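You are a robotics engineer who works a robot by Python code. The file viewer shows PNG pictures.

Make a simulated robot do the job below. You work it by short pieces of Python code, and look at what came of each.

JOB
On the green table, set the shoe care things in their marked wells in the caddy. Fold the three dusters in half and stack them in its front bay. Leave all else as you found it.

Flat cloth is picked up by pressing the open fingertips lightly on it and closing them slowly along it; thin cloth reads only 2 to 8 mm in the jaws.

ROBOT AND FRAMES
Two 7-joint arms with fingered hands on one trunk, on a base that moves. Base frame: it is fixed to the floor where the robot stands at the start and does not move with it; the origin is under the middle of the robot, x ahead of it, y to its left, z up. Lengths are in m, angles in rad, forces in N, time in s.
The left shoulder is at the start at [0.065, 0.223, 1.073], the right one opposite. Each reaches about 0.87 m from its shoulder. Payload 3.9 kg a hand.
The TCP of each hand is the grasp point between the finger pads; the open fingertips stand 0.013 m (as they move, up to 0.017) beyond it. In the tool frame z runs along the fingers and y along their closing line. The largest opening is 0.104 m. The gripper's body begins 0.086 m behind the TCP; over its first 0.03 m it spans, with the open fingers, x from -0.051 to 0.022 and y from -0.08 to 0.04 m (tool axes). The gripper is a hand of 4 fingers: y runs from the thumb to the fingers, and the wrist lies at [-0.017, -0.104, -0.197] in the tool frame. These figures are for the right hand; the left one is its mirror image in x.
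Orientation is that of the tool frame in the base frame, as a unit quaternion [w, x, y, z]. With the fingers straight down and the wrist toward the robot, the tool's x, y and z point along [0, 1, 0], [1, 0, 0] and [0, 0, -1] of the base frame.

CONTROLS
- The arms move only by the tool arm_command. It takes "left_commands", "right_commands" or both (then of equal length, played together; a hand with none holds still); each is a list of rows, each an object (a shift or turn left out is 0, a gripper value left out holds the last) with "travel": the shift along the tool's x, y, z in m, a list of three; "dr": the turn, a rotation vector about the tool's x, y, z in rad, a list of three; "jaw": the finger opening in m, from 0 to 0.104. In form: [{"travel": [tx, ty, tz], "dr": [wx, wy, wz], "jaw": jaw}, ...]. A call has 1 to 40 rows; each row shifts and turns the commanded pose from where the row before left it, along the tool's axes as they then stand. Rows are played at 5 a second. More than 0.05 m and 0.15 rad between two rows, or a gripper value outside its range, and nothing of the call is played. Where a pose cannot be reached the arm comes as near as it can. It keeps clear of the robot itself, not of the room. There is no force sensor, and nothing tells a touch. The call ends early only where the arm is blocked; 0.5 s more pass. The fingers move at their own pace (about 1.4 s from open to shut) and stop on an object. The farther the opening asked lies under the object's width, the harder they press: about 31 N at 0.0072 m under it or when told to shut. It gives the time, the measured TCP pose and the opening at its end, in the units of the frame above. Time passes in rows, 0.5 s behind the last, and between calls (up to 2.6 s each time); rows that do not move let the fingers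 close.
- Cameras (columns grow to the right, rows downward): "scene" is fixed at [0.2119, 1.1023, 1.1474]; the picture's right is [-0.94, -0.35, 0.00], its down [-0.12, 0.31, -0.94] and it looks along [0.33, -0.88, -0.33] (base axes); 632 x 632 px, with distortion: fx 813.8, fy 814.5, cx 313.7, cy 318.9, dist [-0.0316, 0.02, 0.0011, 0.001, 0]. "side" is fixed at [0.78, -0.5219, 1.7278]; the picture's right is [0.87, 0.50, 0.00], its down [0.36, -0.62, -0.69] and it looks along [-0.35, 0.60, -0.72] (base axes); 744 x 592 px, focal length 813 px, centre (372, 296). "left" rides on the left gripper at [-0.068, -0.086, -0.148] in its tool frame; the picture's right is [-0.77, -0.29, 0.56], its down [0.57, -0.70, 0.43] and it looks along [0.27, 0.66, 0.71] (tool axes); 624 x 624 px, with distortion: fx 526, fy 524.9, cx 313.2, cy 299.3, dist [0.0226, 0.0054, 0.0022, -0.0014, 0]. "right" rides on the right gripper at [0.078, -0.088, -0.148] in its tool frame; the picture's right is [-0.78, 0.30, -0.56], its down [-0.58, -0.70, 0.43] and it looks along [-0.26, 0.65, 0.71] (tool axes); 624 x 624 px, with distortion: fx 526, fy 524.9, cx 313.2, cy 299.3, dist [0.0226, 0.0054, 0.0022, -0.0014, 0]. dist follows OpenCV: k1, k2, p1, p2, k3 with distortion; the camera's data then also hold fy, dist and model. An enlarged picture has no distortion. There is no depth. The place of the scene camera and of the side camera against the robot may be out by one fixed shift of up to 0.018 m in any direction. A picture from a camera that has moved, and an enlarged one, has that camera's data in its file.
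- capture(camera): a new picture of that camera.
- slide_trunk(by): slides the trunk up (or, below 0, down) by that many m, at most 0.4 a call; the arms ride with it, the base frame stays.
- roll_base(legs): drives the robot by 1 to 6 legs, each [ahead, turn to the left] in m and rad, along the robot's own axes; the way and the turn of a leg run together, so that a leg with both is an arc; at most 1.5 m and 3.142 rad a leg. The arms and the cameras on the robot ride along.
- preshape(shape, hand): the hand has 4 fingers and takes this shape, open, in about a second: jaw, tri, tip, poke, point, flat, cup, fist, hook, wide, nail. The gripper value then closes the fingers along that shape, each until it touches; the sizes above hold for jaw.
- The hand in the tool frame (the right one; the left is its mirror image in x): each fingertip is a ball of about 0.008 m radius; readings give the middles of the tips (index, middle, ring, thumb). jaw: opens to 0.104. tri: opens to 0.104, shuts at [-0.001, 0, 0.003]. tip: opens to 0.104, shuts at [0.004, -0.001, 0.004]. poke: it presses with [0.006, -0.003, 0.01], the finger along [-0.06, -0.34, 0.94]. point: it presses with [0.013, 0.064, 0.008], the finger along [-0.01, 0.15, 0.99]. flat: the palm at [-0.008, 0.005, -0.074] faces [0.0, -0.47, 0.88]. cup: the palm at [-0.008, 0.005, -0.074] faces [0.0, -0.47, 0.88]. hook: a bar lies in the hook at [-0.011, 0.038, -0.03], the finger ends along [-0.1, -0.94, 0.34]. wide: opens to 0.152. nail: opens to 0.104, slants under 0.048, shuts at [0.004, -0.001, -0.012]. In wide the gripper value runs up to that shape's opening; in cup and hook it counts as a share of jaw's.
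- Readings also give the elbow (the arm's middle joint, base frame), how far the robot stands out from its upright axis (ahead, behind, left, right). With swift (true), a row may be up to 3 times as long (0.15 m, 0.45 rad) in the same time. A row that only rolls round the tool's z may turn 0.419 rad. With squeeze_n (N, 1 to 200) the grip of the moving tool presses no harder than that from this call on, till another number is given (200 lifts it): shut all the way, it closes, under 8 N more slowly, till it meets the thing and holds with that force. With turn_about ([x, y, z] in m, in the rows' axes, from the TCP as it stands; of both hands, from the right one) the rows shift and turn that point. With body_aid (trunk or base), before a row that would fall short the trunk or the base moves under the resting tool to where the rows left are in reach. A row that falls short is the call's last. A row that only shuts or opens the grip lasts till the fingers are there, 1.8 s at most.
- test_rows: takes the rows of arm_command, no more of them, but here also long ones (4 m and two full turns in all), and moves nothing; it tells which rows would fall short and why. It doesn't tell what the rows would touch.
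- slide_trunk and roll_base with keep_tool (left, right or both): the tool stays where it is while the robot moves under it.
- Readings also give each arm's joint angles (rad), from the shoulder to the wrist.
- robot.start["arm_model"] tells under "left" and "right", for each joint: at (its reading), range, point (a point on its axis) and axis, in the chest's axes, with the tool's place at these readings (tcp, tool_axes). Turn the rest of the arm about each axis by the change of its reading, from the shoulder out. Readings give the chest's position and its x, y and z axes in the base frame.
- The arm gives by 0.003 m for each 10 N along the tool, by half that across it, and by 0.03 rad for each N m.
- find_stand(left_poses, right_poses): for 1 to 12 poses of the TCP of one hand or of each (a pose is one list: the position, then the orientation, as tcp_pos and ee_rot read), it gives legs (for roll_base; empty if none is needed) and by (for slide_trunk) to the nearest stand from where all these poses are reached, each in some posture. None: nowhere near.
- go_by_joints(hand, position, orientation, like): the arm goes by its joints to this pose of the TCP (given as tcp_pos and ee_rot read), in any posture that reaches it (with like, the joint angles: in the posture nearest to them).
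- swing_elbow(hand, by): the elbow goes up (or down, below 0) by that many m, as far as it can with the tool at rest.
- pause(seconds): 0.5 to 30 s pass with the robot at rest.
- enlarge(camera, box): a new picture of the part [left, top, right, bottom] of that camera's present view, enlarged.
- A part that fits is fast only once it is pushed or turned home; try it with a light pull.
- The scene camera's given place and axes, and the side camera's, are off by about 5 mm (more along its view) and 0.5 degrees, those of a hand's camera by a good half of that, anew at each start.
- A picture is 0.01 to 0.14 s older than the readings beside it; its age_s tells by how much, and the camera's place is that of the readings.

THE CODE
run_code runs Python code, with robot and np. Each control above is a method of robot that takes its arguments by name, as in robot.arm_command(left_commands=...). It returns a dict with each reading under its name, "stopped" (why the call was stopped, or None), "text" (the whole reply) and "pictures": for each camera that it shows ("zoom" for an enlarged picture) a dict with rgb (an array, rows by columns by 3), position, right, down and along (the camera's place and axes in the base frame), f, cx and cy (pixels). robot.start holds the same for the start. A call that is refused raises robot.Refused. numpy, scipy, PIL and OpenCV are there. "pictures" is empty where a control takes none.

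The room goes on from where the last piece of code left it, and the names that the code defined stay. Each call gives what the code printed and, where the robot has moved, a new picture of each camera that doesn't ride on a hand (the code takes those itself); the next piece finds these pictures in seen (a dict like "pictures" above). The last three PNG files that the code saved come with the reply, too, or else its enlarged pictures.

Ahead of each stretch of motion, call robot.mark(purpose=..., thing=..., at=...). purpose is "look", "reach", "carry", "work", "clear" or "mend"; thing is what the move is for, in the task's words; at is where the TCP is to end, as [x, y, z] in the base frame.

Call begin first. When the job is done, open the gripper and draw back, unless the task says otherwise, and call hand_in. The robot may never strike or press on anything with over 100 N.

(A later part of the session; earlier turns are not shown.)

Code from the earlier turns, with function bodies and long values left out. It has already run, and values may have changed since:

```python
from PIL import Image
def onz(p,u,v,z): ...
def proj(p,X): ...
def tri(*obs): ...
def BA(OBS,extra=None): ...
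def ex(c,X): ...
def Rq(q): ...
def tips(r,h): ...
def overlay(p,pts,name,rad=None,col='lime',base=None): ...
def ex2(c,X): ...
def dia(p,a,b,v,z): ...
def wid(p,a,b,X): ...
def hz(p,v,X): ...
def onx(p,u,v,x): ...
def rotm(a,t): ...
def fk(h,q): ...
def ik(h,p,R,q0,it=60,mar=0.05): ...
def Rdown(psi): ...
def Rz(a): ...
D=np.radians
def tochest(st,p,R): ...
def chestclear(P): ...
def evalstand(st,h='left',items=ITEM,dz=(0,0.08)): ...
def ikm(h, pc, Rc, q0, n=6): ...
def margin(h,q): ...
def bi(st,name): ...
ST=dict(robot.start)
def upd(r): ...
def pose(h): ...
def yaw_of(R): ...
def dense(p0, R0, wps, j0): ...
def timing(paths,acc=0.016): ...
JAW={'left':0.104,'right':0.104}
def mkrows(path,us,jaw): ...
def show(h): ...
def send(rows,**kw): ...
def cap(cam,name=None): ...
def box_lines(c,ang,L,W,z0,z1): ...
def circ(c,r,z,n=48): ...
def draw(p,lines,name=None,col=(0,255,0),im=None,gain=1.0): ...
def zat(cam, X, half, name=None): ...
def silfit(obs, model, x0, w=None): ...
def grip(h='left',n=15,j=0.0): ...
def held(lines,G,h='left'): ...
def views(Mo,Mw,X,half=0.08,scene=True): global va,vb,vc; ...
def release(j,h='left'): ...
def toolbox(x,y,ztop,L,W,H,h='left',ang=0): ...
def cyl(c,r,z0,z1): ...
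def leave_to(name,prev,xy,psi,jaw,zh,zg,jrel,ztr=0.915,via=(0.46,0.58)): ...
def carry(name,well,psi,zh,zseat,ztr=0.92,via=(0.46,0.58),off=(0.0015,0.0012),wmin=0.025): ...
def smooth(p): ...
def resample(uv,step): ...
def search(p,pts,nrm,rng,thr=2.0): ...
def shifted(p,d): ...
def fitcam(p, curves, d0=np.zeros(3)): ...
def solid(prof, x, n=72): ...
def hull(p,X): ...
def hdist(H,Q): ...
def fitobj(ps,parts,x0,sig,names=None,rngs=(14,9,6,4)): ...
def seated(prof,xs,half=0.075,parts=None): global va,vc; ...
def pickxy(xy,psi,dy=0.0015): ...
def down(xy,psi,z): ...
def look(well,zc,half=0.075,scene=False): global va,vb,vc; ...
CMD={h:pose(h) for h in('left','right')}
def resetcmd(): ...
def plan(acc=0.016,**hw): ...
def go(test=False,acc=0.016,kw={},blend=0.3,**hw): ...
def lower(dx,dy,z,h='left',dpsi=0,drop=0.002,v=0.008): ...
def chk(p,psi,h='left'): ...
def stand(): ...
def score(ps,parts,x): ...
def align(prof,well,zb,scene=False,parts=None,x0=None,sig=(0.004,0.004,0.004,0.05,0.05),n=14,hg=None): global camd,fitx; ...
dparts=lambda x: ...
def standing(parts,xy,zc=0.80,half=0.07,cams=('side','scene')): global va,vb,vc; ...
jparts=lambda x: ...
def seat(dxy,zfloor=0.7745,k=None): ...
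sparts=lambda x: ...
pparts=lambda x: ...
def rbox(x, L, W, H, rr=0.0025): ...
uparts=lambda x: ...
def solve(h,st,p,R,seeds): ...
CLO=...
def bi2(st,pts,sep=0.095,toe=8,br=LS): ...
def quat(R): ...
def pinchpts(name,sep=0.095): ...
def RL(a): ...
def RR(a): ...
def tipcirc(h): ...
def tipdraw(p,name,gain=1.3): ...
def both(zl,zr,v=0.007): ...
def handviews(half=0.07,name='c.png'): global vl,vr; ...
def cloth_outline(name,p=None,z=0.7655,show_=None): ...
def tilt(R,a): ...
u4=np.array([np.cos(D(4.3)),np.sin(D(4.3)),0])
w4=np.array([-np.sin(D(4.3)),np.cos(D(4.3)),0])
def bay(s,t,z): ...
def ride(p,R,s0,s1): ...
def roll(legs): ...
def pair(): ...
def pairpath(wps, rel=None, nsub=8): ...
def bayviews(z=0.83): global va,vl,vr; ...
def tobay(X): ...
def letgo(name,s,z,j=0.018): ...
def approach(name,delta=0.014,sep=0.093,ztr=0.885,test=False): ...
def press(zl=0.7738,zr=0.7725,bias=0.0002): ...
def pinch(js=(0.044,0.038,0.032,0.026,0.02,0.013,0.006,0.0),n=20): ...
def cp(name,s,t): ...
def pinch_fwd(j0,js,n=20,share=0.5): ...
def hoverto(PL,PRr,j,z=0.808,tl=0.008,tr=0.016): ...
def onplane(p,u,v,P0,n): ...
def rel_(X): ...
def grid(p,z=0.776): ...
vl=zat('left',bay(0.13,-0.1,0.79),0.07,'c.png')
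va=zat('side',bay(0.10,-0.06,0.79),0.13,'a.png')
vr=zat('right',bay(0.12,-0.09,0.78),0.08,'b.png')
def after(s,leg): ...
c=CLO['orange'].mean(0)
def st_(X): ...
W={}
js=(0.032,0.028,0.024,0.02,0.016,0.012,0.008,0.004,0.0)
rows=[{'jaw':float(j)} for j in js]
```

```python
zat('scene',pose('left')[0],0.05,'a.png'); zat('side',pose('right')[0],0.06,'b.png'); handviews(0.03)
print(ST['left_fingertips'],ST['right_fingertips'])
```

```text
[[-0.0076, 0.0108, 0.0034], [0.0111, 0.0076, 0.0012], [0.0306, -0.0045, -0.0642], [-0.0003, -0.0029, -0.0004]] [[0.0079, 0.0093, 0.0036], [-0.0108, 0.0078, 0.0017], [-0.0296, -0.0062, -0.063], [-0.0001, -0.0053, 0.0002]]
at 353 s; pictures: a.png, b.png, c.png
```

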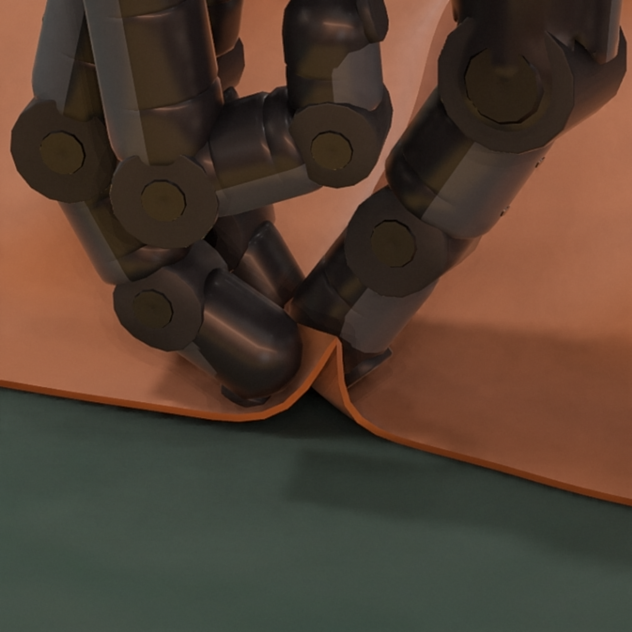

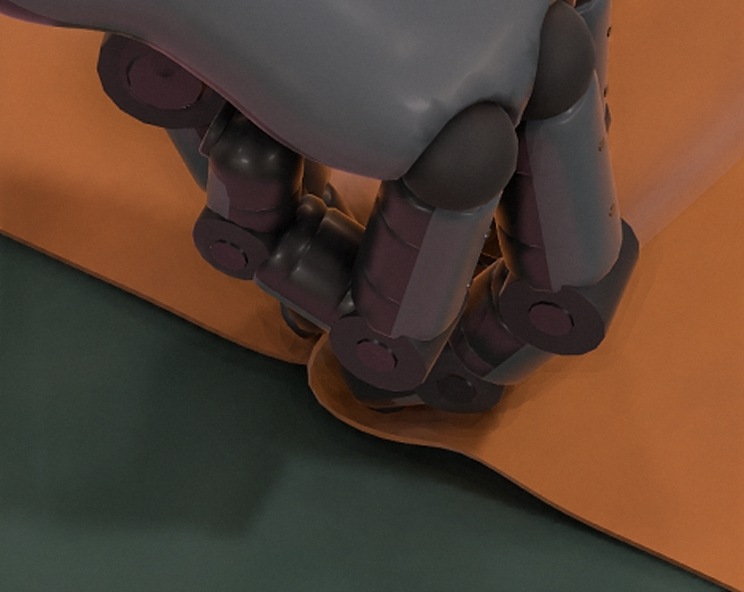

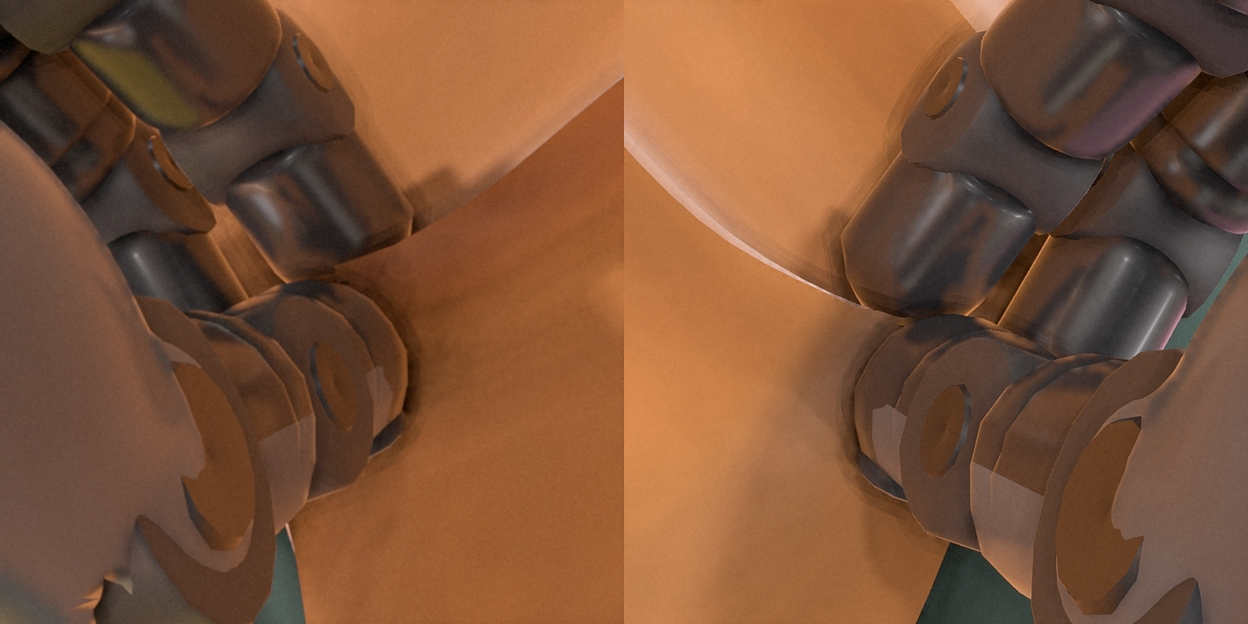

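```python
robot.mark(purpose='work',thing='orange duster',at=[float(CMD['right'][0][0]),float(CMD['right'][0][1]),0.945])
m,a,rel=pair()
go(acc=0.006,**pairpath([dict(p=np.r_[m[:2],0.80],v=0.008,b=0.0),dict(p=np.r_[m[:2],0.945],v=0.022)]))
for h in CMD:
    t=np.array(ST[h+'_fingertips']); print(h,np.linalg.norm(t[:2]-t[3],axis=1).round(4))
ps=zat('scene',np.r_[m[:2],0.87],0.16,'a.png'); pd=zat('side',np.r_[m[:2],0.87],0.18,'b.png'); handviews(0.09)
```

```text
rows 13
left tcp [0.3601 0.3944 0.9457] yaw -1.30 z-axis [ 0.0269  0.0039 -0.9996] w 0.0024 q [ 0.37  0.3  -0.71  2.08  0.02 -1.62  0.76]
right tcp [0.3758 0.1833 0.944 ] yaw 10.30 z-axis [ 0.0151  0.0056 -0.9999] w 0.0032 q [ 1.39  1.44 -1.84  2.34  0.52 -0.89  1.6 ]
left [0.015  0.0153]
right [0.0159 0.0175]
at 356 s; pictures: scene, side, a.png, b.png, c.png
```

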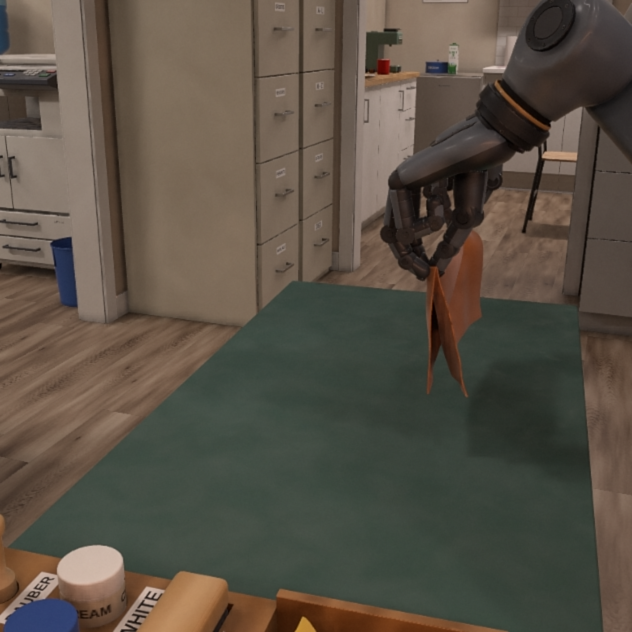

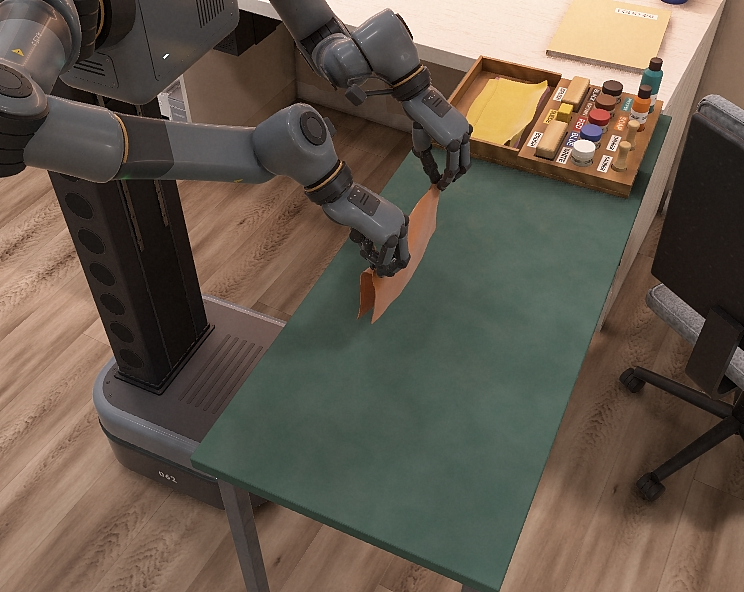

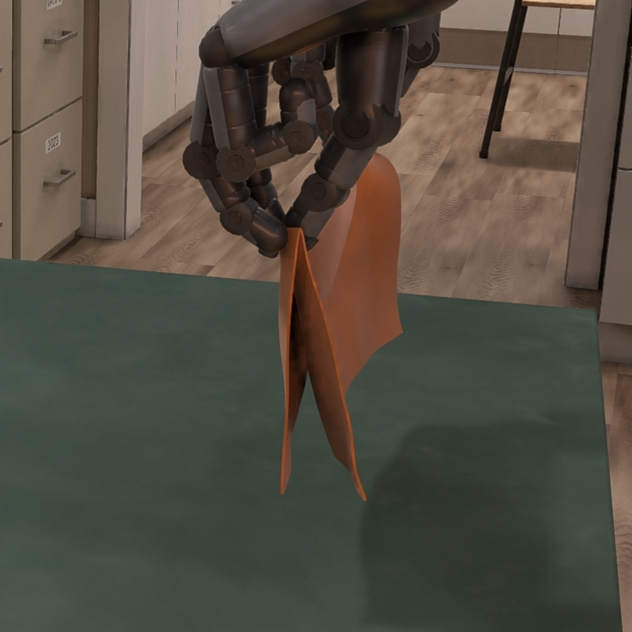

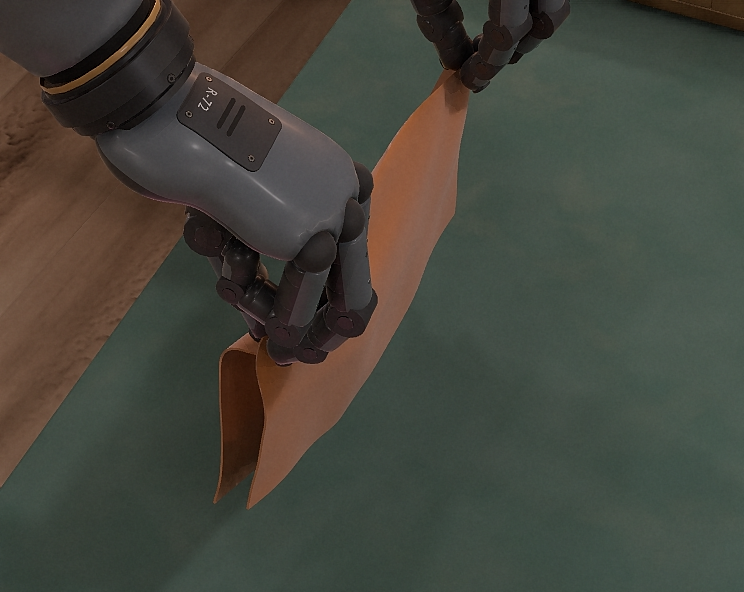

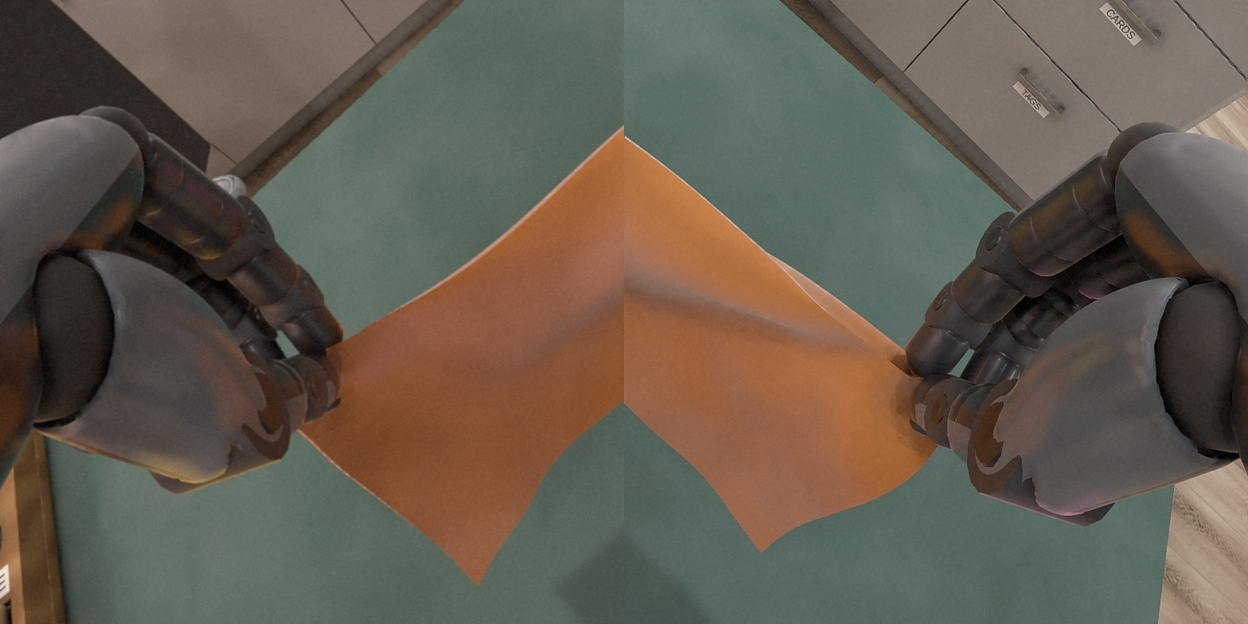

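```python
ps=zat('scene',np.r_[m[:2],0.87],0.16); pd=zat('side',np.r_[m[:2],0.87],0.18)
zat('scene',pose('left')[0],0.04,'a.png'); zat('side',pose('right')[0]+[0,0,-0.04],0.09,'b.png'); handviews(0.035)
mid=0.5*(pose('left')[0]+pose('right')[0])
print('Lfar',rel_(onplane(ps,282,494,mid+0.118*w4,w4)),'Lnear',rel_(onplane(ps,365,500,mid+0.118*w4,w4)))
print('Rnear',rel_(tri((ps,402,333),(pd,215,503))[0]),'Rfar',rel_(onplane(pd,249,509,mid-0.12*w4,w4)),'Rnear',rel_(onplane(pd,215,503,mid-0.12*w4,w4)))
```

```text
Lfar [-0.0016  0.118  -0.117 ] Lnear [-0.0386  0.118  -0.1152]
Rnear [-0.0281 -0.1141 -0.116 ] Rfar [-0.0004 -0.12   -0.1047] Rnear [-0.0181 -0.12   -0.1091]
at 357 s; pictures: a.png, b.png, c.png
```

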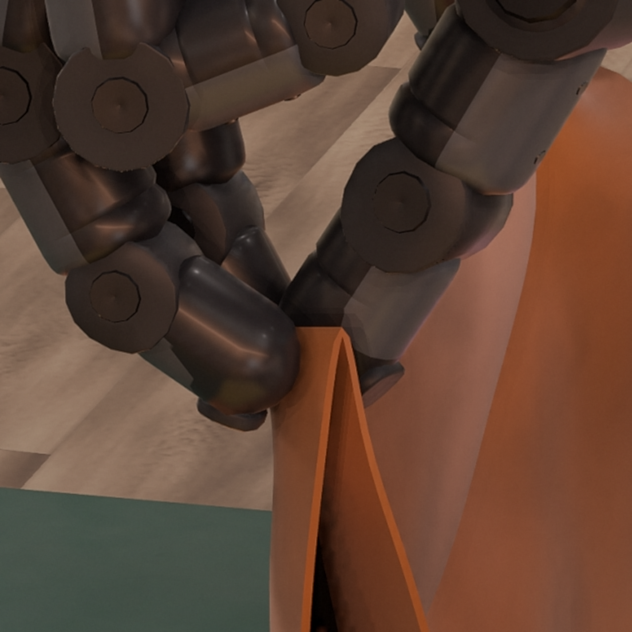

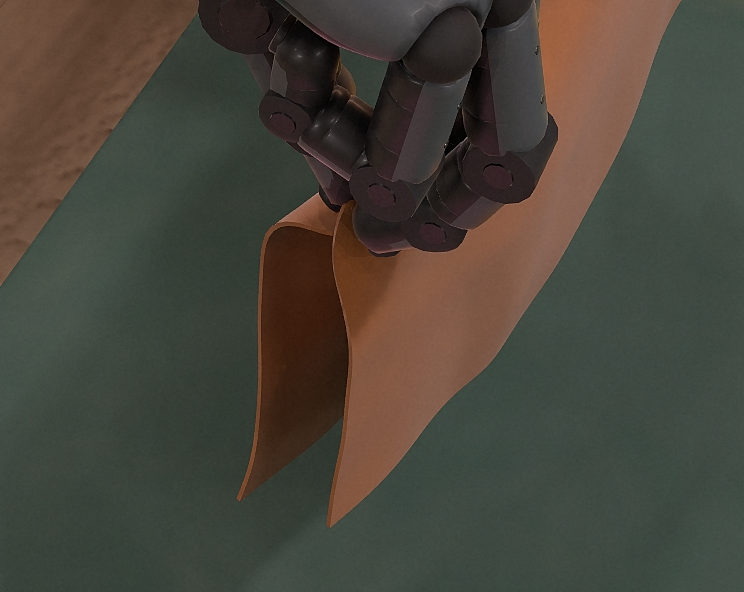

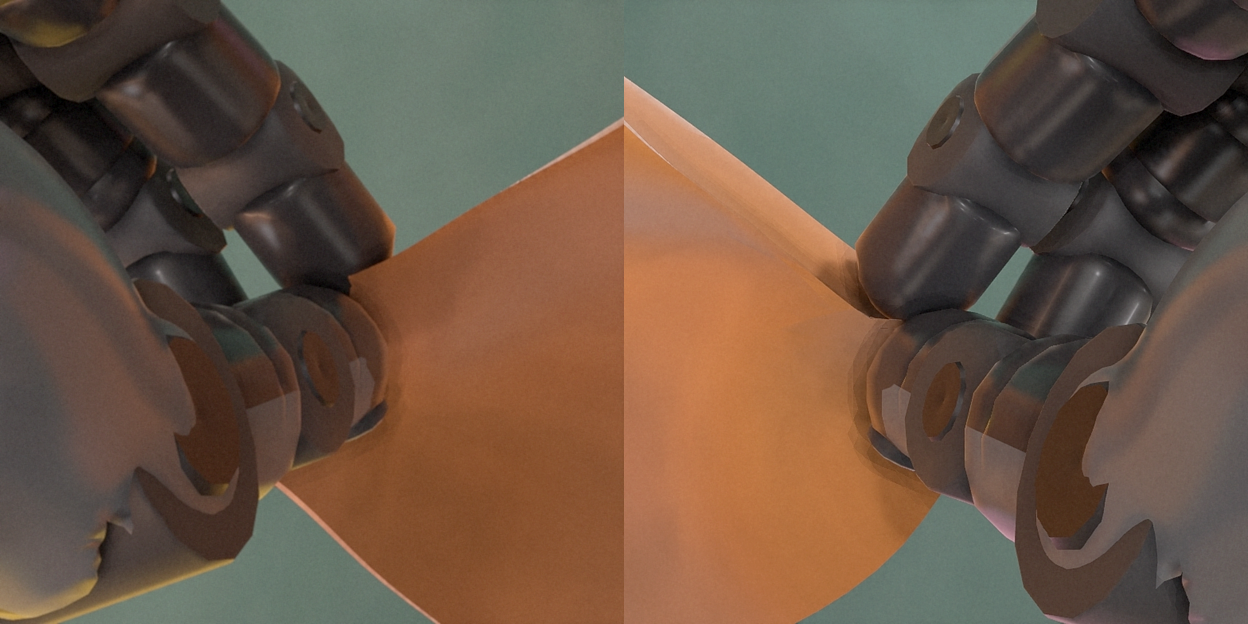

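```python
robot.mark(purpose='carry',thing='orange duster',at=bay(0.15,-0.104,0.815).tolist())
r=roll([[0.06,0.45]]); print(r.get('stopped'))
for h in CMD: show(h)
m,a,rel=pair(); print(tobay(m),np.degrees(a),rel['left'][0],rel['right'][0])
ok=min(np.linalg.norm(np.array(ST[h+'_fingertips'])[:2]-np.array(ST[h+'_fingertips'])[3],axis=1).max() for h in CMD); print(ok)
W=pairpath([dict(p=bay(0.058,0.002,0.958),a=D(5.5),b=0.02,v=0.03),dict(p=bay(0.056,0.002,0.918),a=D(5.5),v=0.012)])
r=go(test=True,acc=0.007,**W)
p=cap('side'); Image.fromarray(np.asarray(p['rgb']).astype(np.uint8)).save('b.png')
vl=cap('left'); vr=cap('right'); Image.fromarray(np.hstack([draw(vl,[],gain=1.2),draw(vr,[],gain=1.2)])).save('c.png')
# is the cloth still in both hands? orange share next to each pinch
def orange_share(p,h,sg):
    P,R=pose(h); X=P+R[:,0]*sg*0.03+np.array([0,0,-0.015]); u,v=proj(p,X)[0].astype(int); w=np.asarray(p['rgb'])[v-8:v+8,u-8:u+8].reshape(-1,3).mean(0); return w.round()
cl,cr=orange_share(vl,'left',-1),orange_share(vr,'right',1); print(cl,cr)
if 'every row is in reach' in r['text'] and cl[0]>1.25*cl[1] and cr[0]>1.25*cr[1]:
    go(acc=0.007,**W); bayviews()
```

```text
[-0.0968  0.3271  0.5432  1.2228] 31.125894498085934
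None
left tcp [0.3295 0.6273 0.9458] yaw 24.49 z-axis [ 0.0214  0.0148 -0.9997] w 0.0024 q [ 0.37  0.3  -0.71  2.08  0.02 -1.62  0.76]
right tcp [0.4348 0.4448 0.9452] yaw 36.10 z-axis [ 0.0126  0.0115 -0.9999] w 0.0032 q [ 1.39  1.44 -1.84  2.34  0.52 -0.89  1.6 ]
[ 0.1617 -0.3234  0.9453] 30.00695260019161 [-0.      0.1055  0.0004] [-0.     -0.1055 -0.0004]
0.015250573759698353
rows 18
every row is in reach
left fingertips at the last pose, as now bent (base frame): [[0.246, 0.948, 0.915], [0.242, 0.967, 0.917], [0.23, 0.985, 0.983], [0.232, 0.955, 0.918]]
right fingertips at the last pose, as now bent (base frame): [[0.262, 0.754, 0.914], [0.265, 0.737, 0.916], [0.256, 0.715, 0.981], [0.251, 0.745, 0.917]]
[146.  92.  69.] [132.  77.  48.]
rows 18
left tcp [0.2356 0.9562 0.9189] yaw 0.32 z-axis [ 0.0282  0.0114 -0.9995] w 0.0022 q [ 0.3   0.75 -0.02  1.68  1.01 -1.28 -0.36]
right tcp [0.2555 0.7468 0.917 ] yaw 11.77 z-axis [ 0.015   0.0058 -0.9999] w 0.0032 q [ 1.54  0.11 -1.65  1.49  0.92 -1.54  2.15]
at 364 s; pictures: scene, side, b.png, a.png, c.png
```

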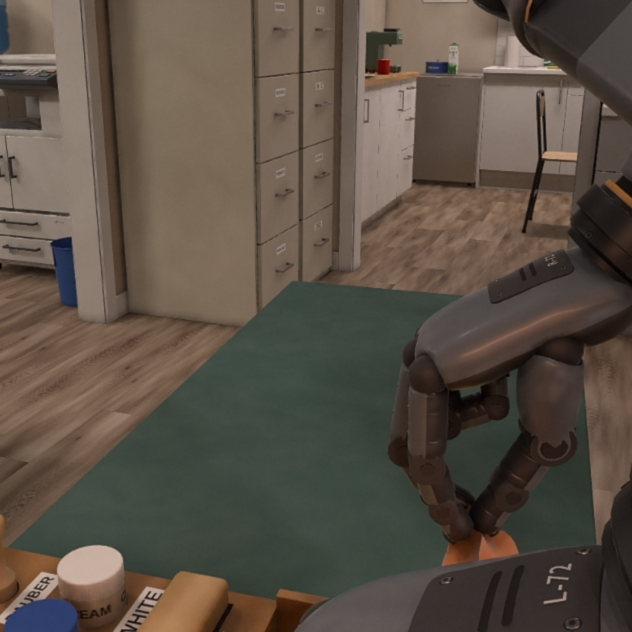

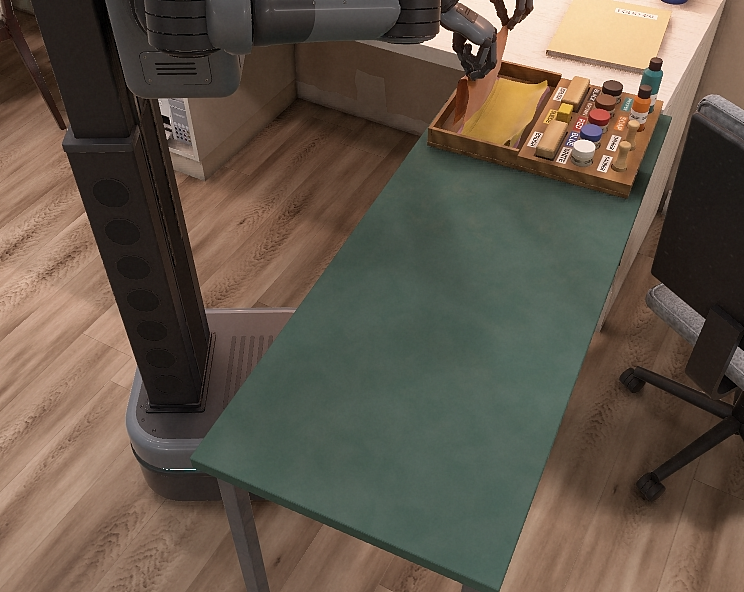

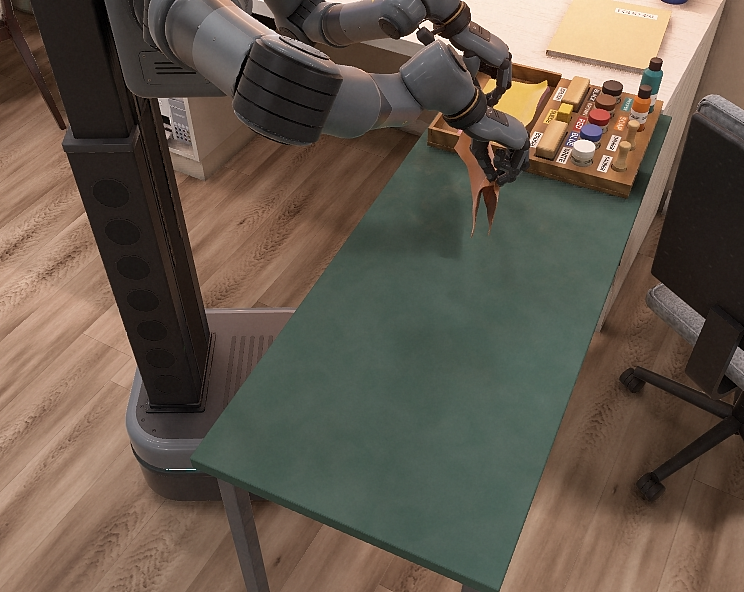

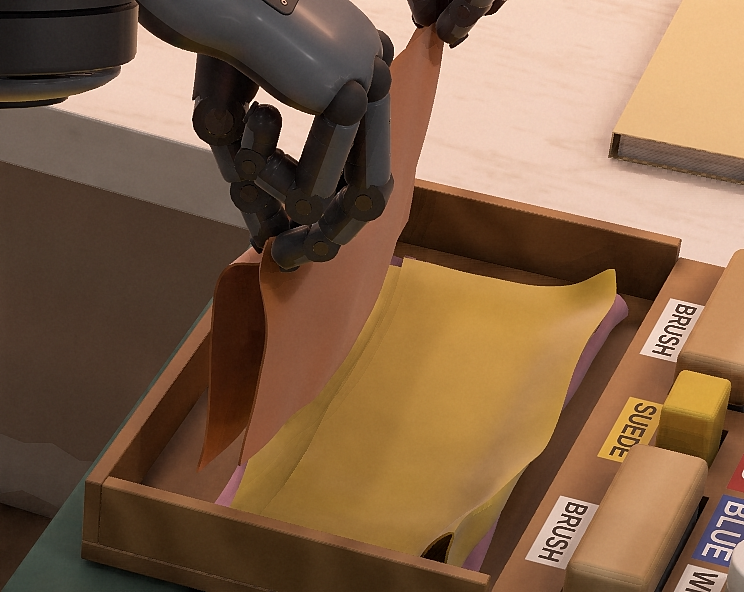

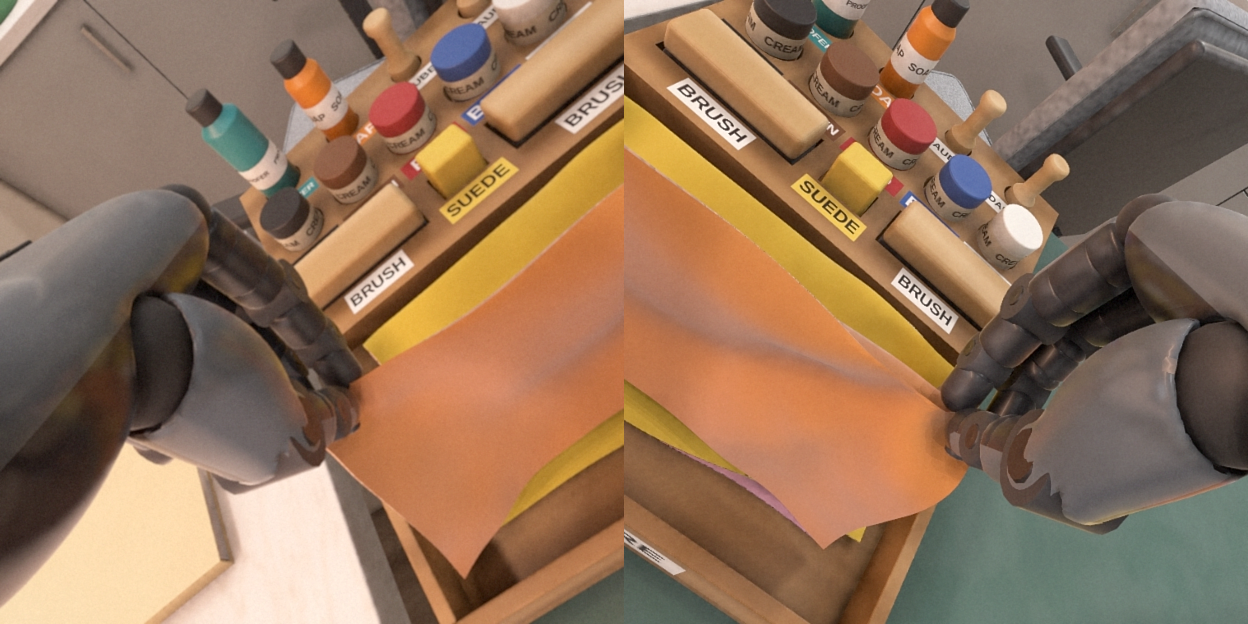

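```python
X,e=tri((va,200,468),(vr,201,548)); print('Rnear',tobay(X),e)
print('Rfar',tobay(onplane(va,240,466,X,w4)), 'Lnear',tobay(onz(vl,466,577,0.803)),'Lfar',tobay(onplane(va,408,222,bay(0,0.118,0.8),w4)))
print('mid near edge',tobay(onz(vl,620,415,0.798)),tobay(onz(vr,2,382,0.798)),'far edge',[tobay(onz(va,u,v,0.798)) for u,v in((300,412),(350,350),(385,275))])
print('yellow fold',[tobay(onz(va,u,v,z)) for u,v,z in((613,270,0.803),(570,385,0.792),(545,445,0.795),(452,533,0.803))])
print('yellow edges',[tobay(onz(va,u,v,0.778)) for u,v in((232,500),(265,505),(403,260))], tobay(onz(vl,510,520,0.776)),tobay(onz(vl,620,450,0.776)))
```

```text
Rnear [ 0.0354 -0.1123  0.8031] [0.0031, 0.0031]
Rfar [ 0.0571 -0.1127  0.8109] Lnear [0.0236 0.129  0.803 ] Lfar [0.0589 0.1168 0.8086]
mid near edge [0.0449 0.0311 0.798 ] [0.0421 0.0013 0.798 ] far edge [array([ 0.0615, -0.0427,  0.798 ]), array([0.0655, 0.0154, 0.798 ]), array([0.0595, 0.0841, 0.798 ])]
yellow fold [array([0.1589, 0.1254, 0.803 ]), array([0.1651, 0.0391, 0.792 ]), array([ 0.1698, -0.0172,  0.795 ]), array([ 0.1551, -0.1109,  0.803 ])]
yellow edges [array([ 0.0487, -0.0927,  0.778 ]), array([ 0.0636, -0.0902,  0.778 ]), array([0.0546, 0.133 , 0.778 ])] [0.0404 0.1029 0.776 ] [0.0394 0.0406 0.776 ]
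at 364 s; pictures: none, as the robot has not moved
```

```python
robot.mark(purpose='work',thing='orange duster',at=bay(0.153,-0.104,0.816).tolist())
go(acc=0.006,**pairpath([dict(p=bay(0.049,0.002,0.908),v=0.007,b=0.004),dict(p=bay(0.031,0.002,0.903),v=0.007,b=0.004),dict(p=bay(0.033,0.002,0.892),v=0.006,b=0.004),dict(p=bay(0.070,0.002,0.882),v=0.01,b=0.008),dict(p=bay(0.102,0.002,0.864),v=0.011,b=0.008),dict(p=bay(0.124,0.002,0.843),v=0.011)]))
bayviews()
vl=zat('left',bay(0.06,0.07,0.78),0.1); vr=zat('right',bay(0.06,-0.07,0.78),0.1)
Image.fromarray(np.hstack([grid(vl,0.781),grid(vr,0.781)])).save('c.png')
```

```text
rows 17
left tcp [0.3031 0.9615 0.8433] yaw -0.33 z-axis [ 0.0283  0.0084 -0.9996] w 0.0022 q [ 0.48  0.62 -0.18  1.31  0.95 -1.1  -0.47]
right tcp [0.3235 0.752  0.8429] yaw 11.77 z-axis [ 0.015   0.0058 -0.9999] w 0.0032 q [ 1.42  0.08 -1.76  1.23  0.84 -1.32  2.06]
at 368 s; pictures: scene, side, a.png, c.png
```

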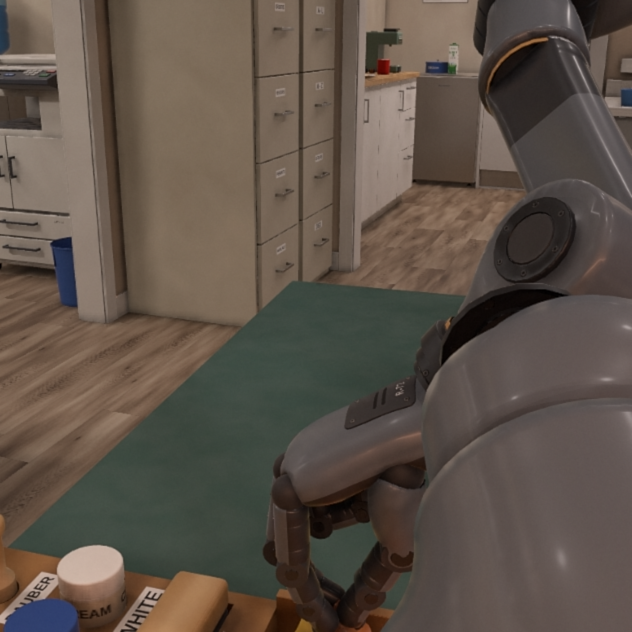

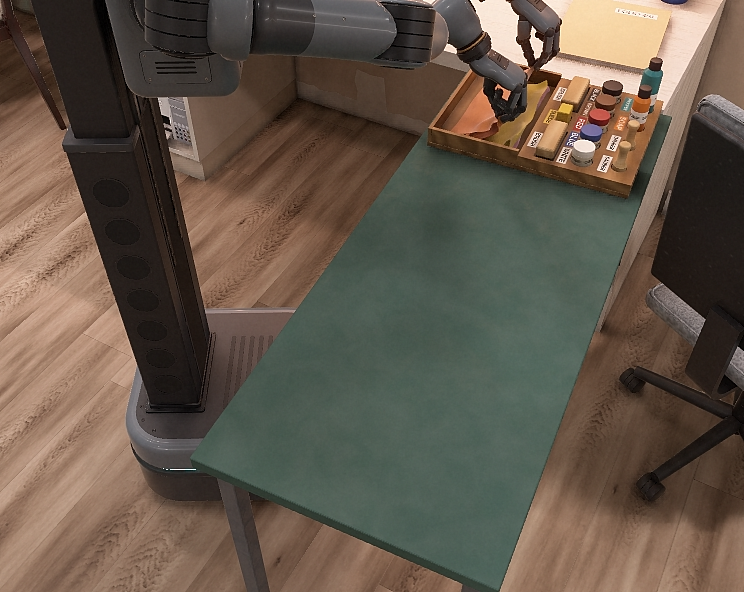

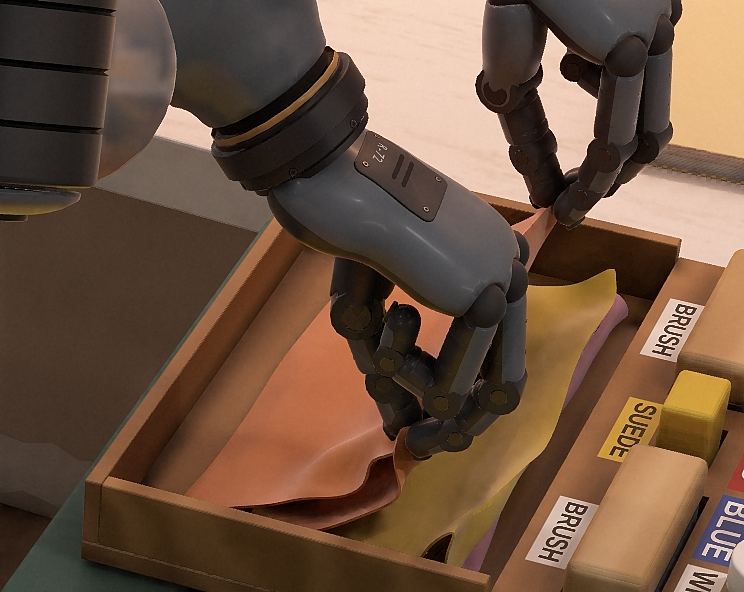

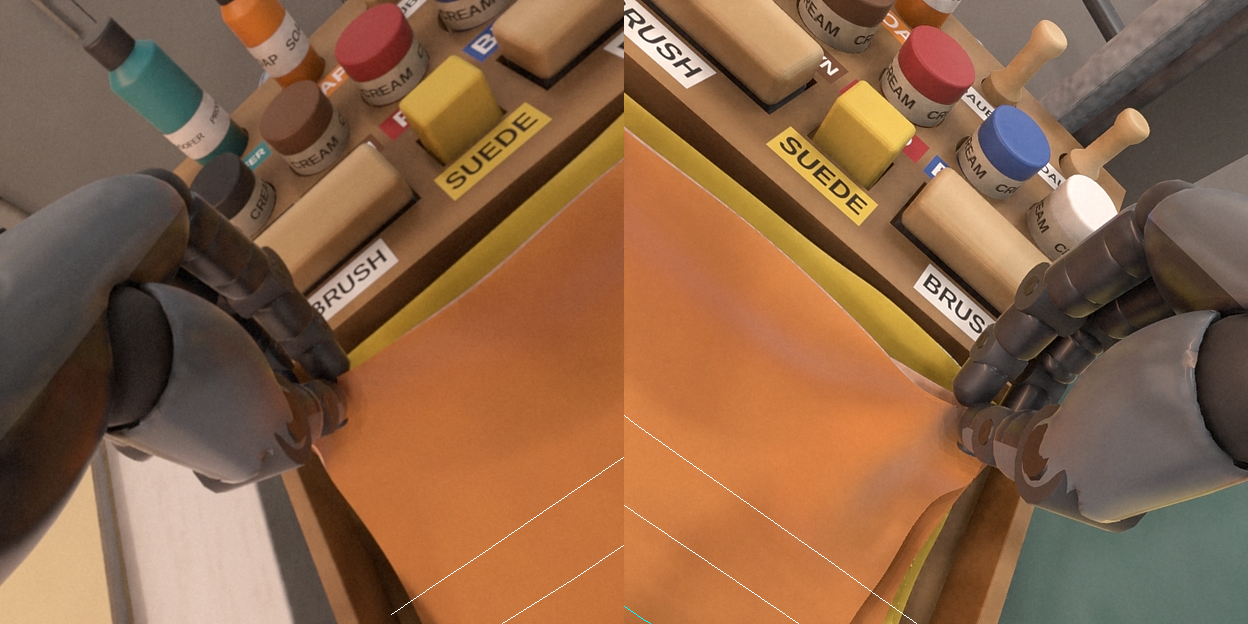

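```python
go(acc=0.006,**pairpath([dict(p=bay(0.146,0.002,0.820),v=0.009,b=0.004),dict(p=bay(0.156,0.002,0.816),v=0.005)]))
bayviews()
```

```text
rows 7
left tcp [0.3348 0.9647 0.8167] yaw -0.33 z-axis [ 0.0283  0.0084 -0.9996] w 0.0022 q [ 0.6   0.55 -0.23  1.09  0.96 -1.01 -0.54]
right tcp [0.3554 0.7546 0.8162] yaw 11.77 z-axis [ 0.015   0.0058 -0.9999] w 0.0032 q [ 1.39  0.04 -1.81  1.08  0.86 -1.21  2.01]
at 370 s; pictures: scene, side, a.png, c.png
```

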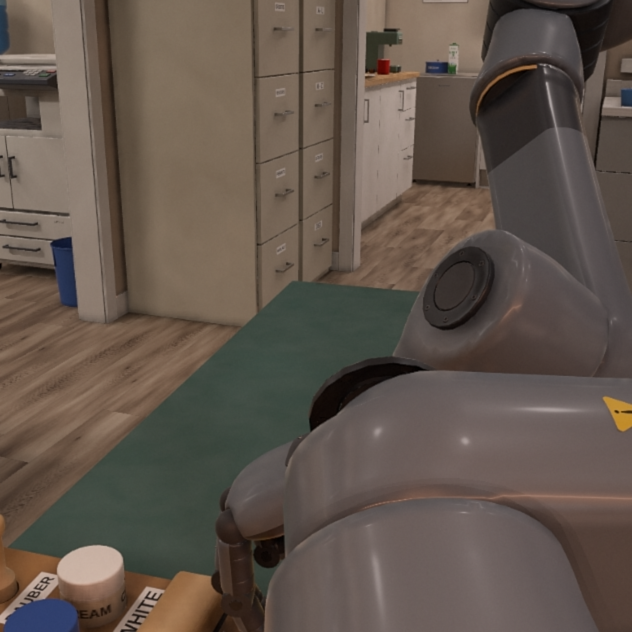

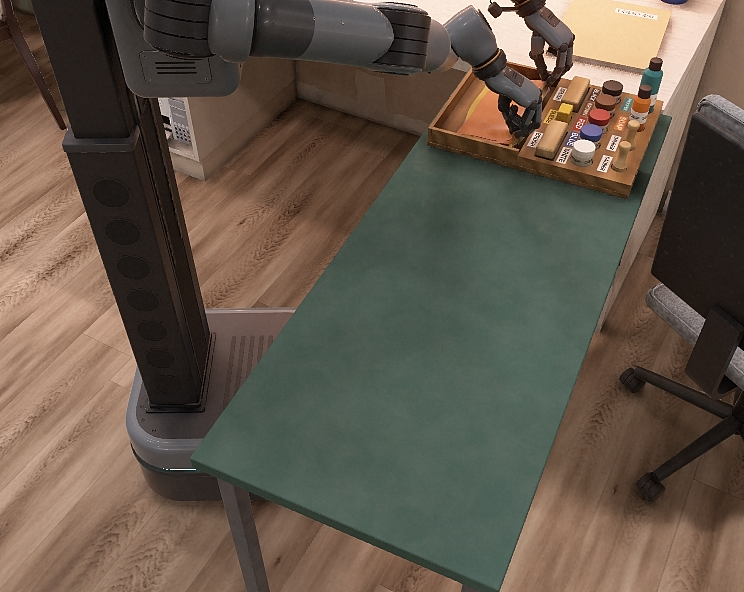

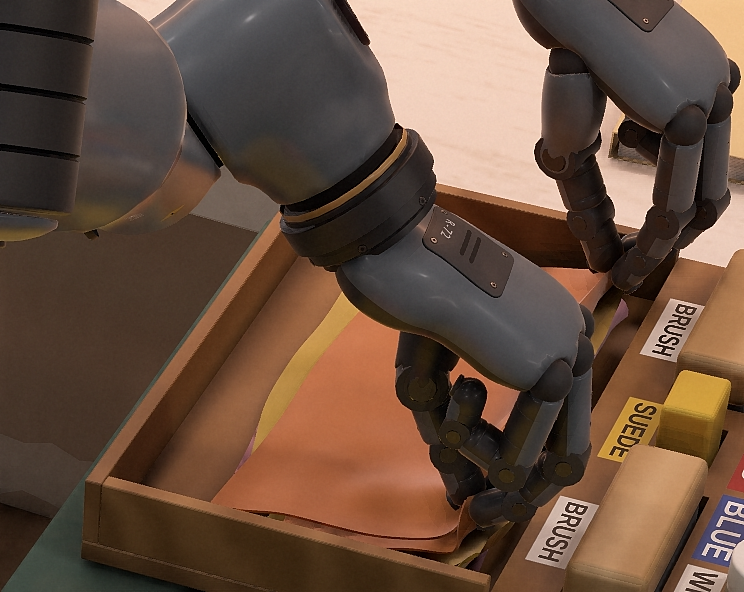

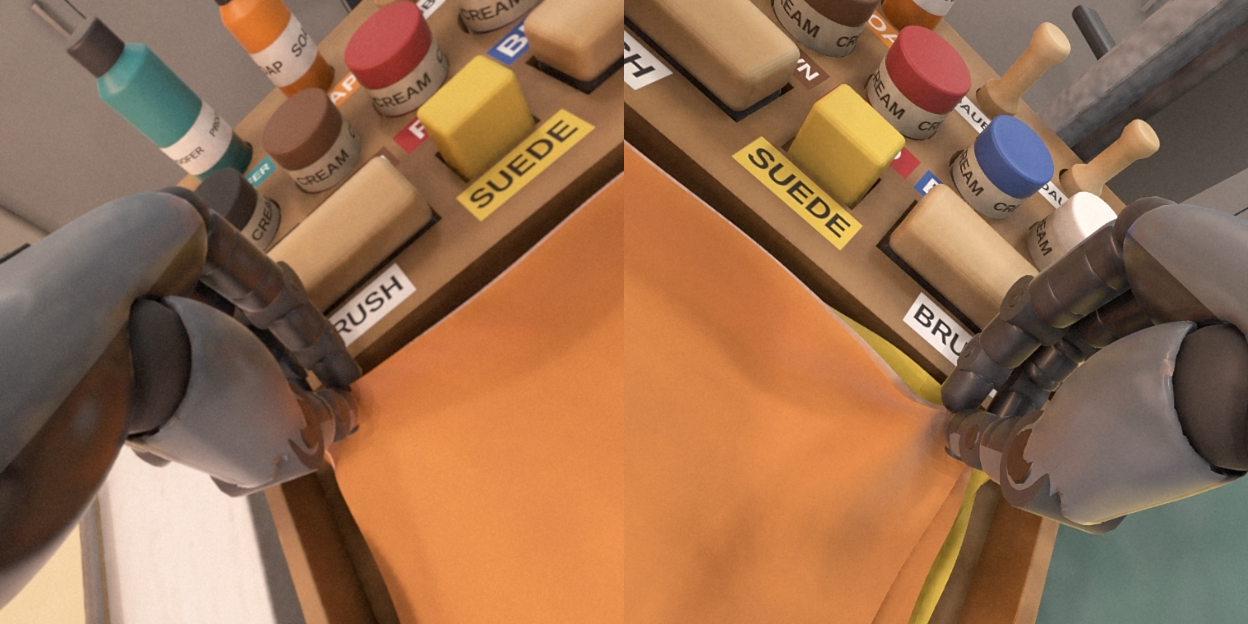

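```python
robot.mark(purpose='clear',thing='orange duster',at=bay(0.165,-0.104,0.89).tolist())
rows=[{'jaw':0.016},{}]
upd(robot.arm_command(left_commands=rows,right_commands=rows)); JAW['left']=JAW['right']=0.016
go(acc=0.01,**pairpath([dict(p=bay(0.164,0.002,0.83),v=0.01,b=0.008),dict(p=bay(0.160,0.002,0.895),v=0.025)]))
bayviews(0.8)
```

```text
rows 6
left tcp [0.3383 0.9654 0.8951] yaw -0.17 z-axis [ 0.0283  0.0084 -0.9996] w 0.016 q [ 0.62  0.62 -0.19  1.25  0.94 -1.17 -0.43]
right tcp [0.3594 0.7555 0.8941] yaw 11.77 z-axis [ 0.015   0.0058 -0.9999] w 0.0156 q [ 1.5   0.16 -1.7   1.27  0.92 -1.33  1.97]
at 373 s; pictures: scene, side, a.png, c.png
```

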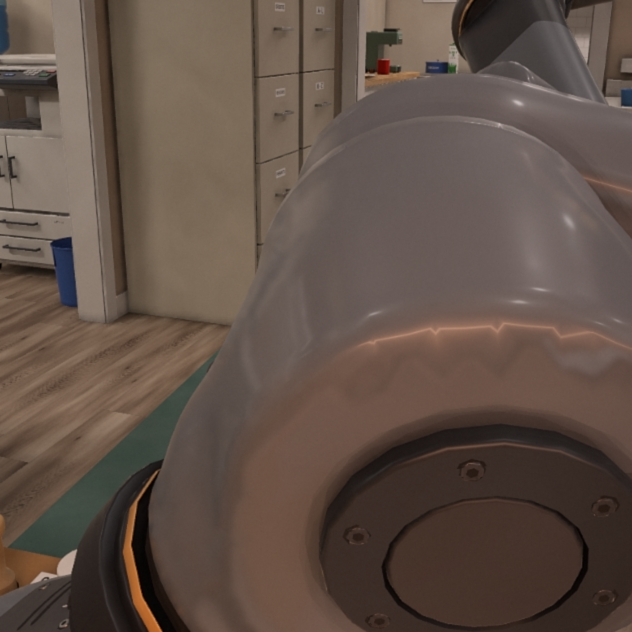

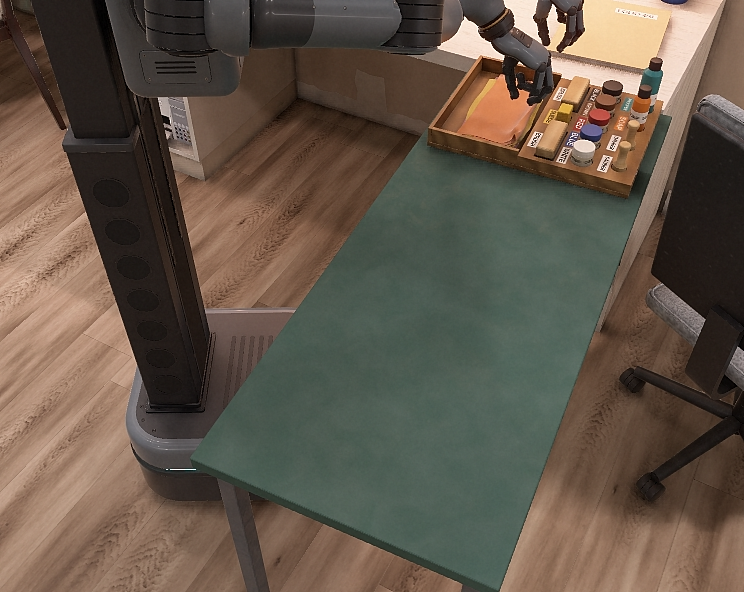

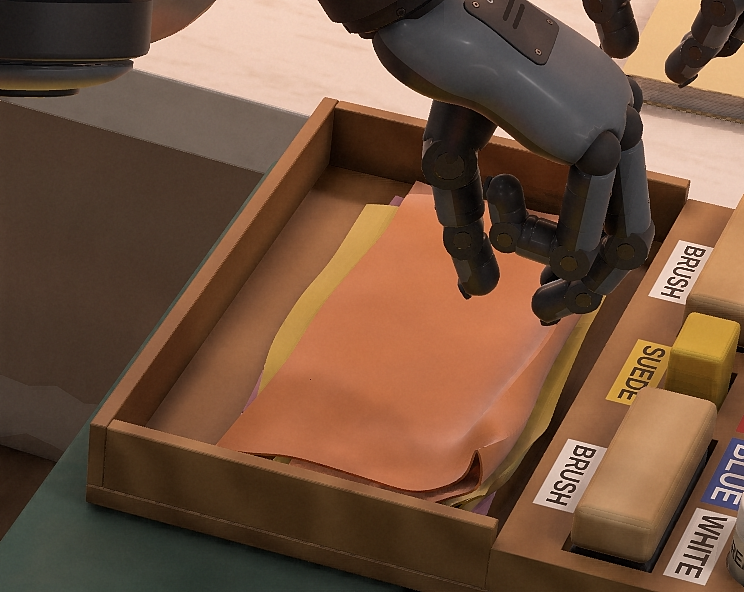

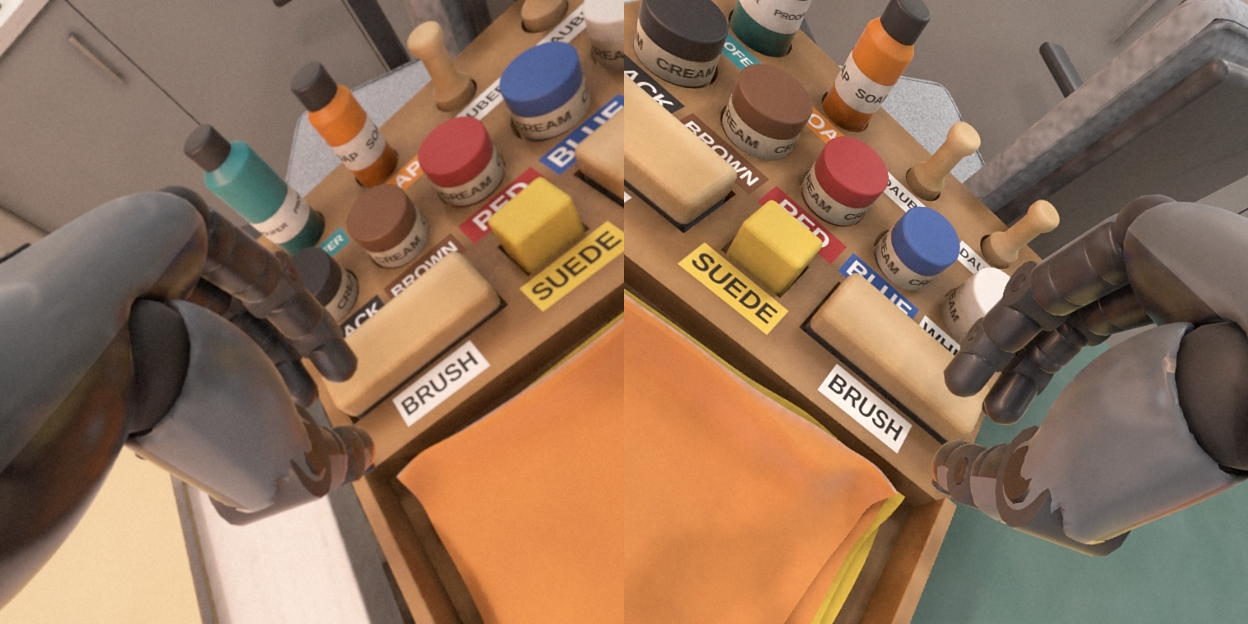

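```python
va=zat('side',bay(0.11,-0.10,0.79),0.085,'a.png'); vr=zat('right',bay(0.13,-0.1,0.80),0.06,'b.png'); vl=zat('left',bay(0.13,0.1,0.80),0.06,'c.png')
```

```text
at 373 s; pictures: a.png, b.png, c.png
```

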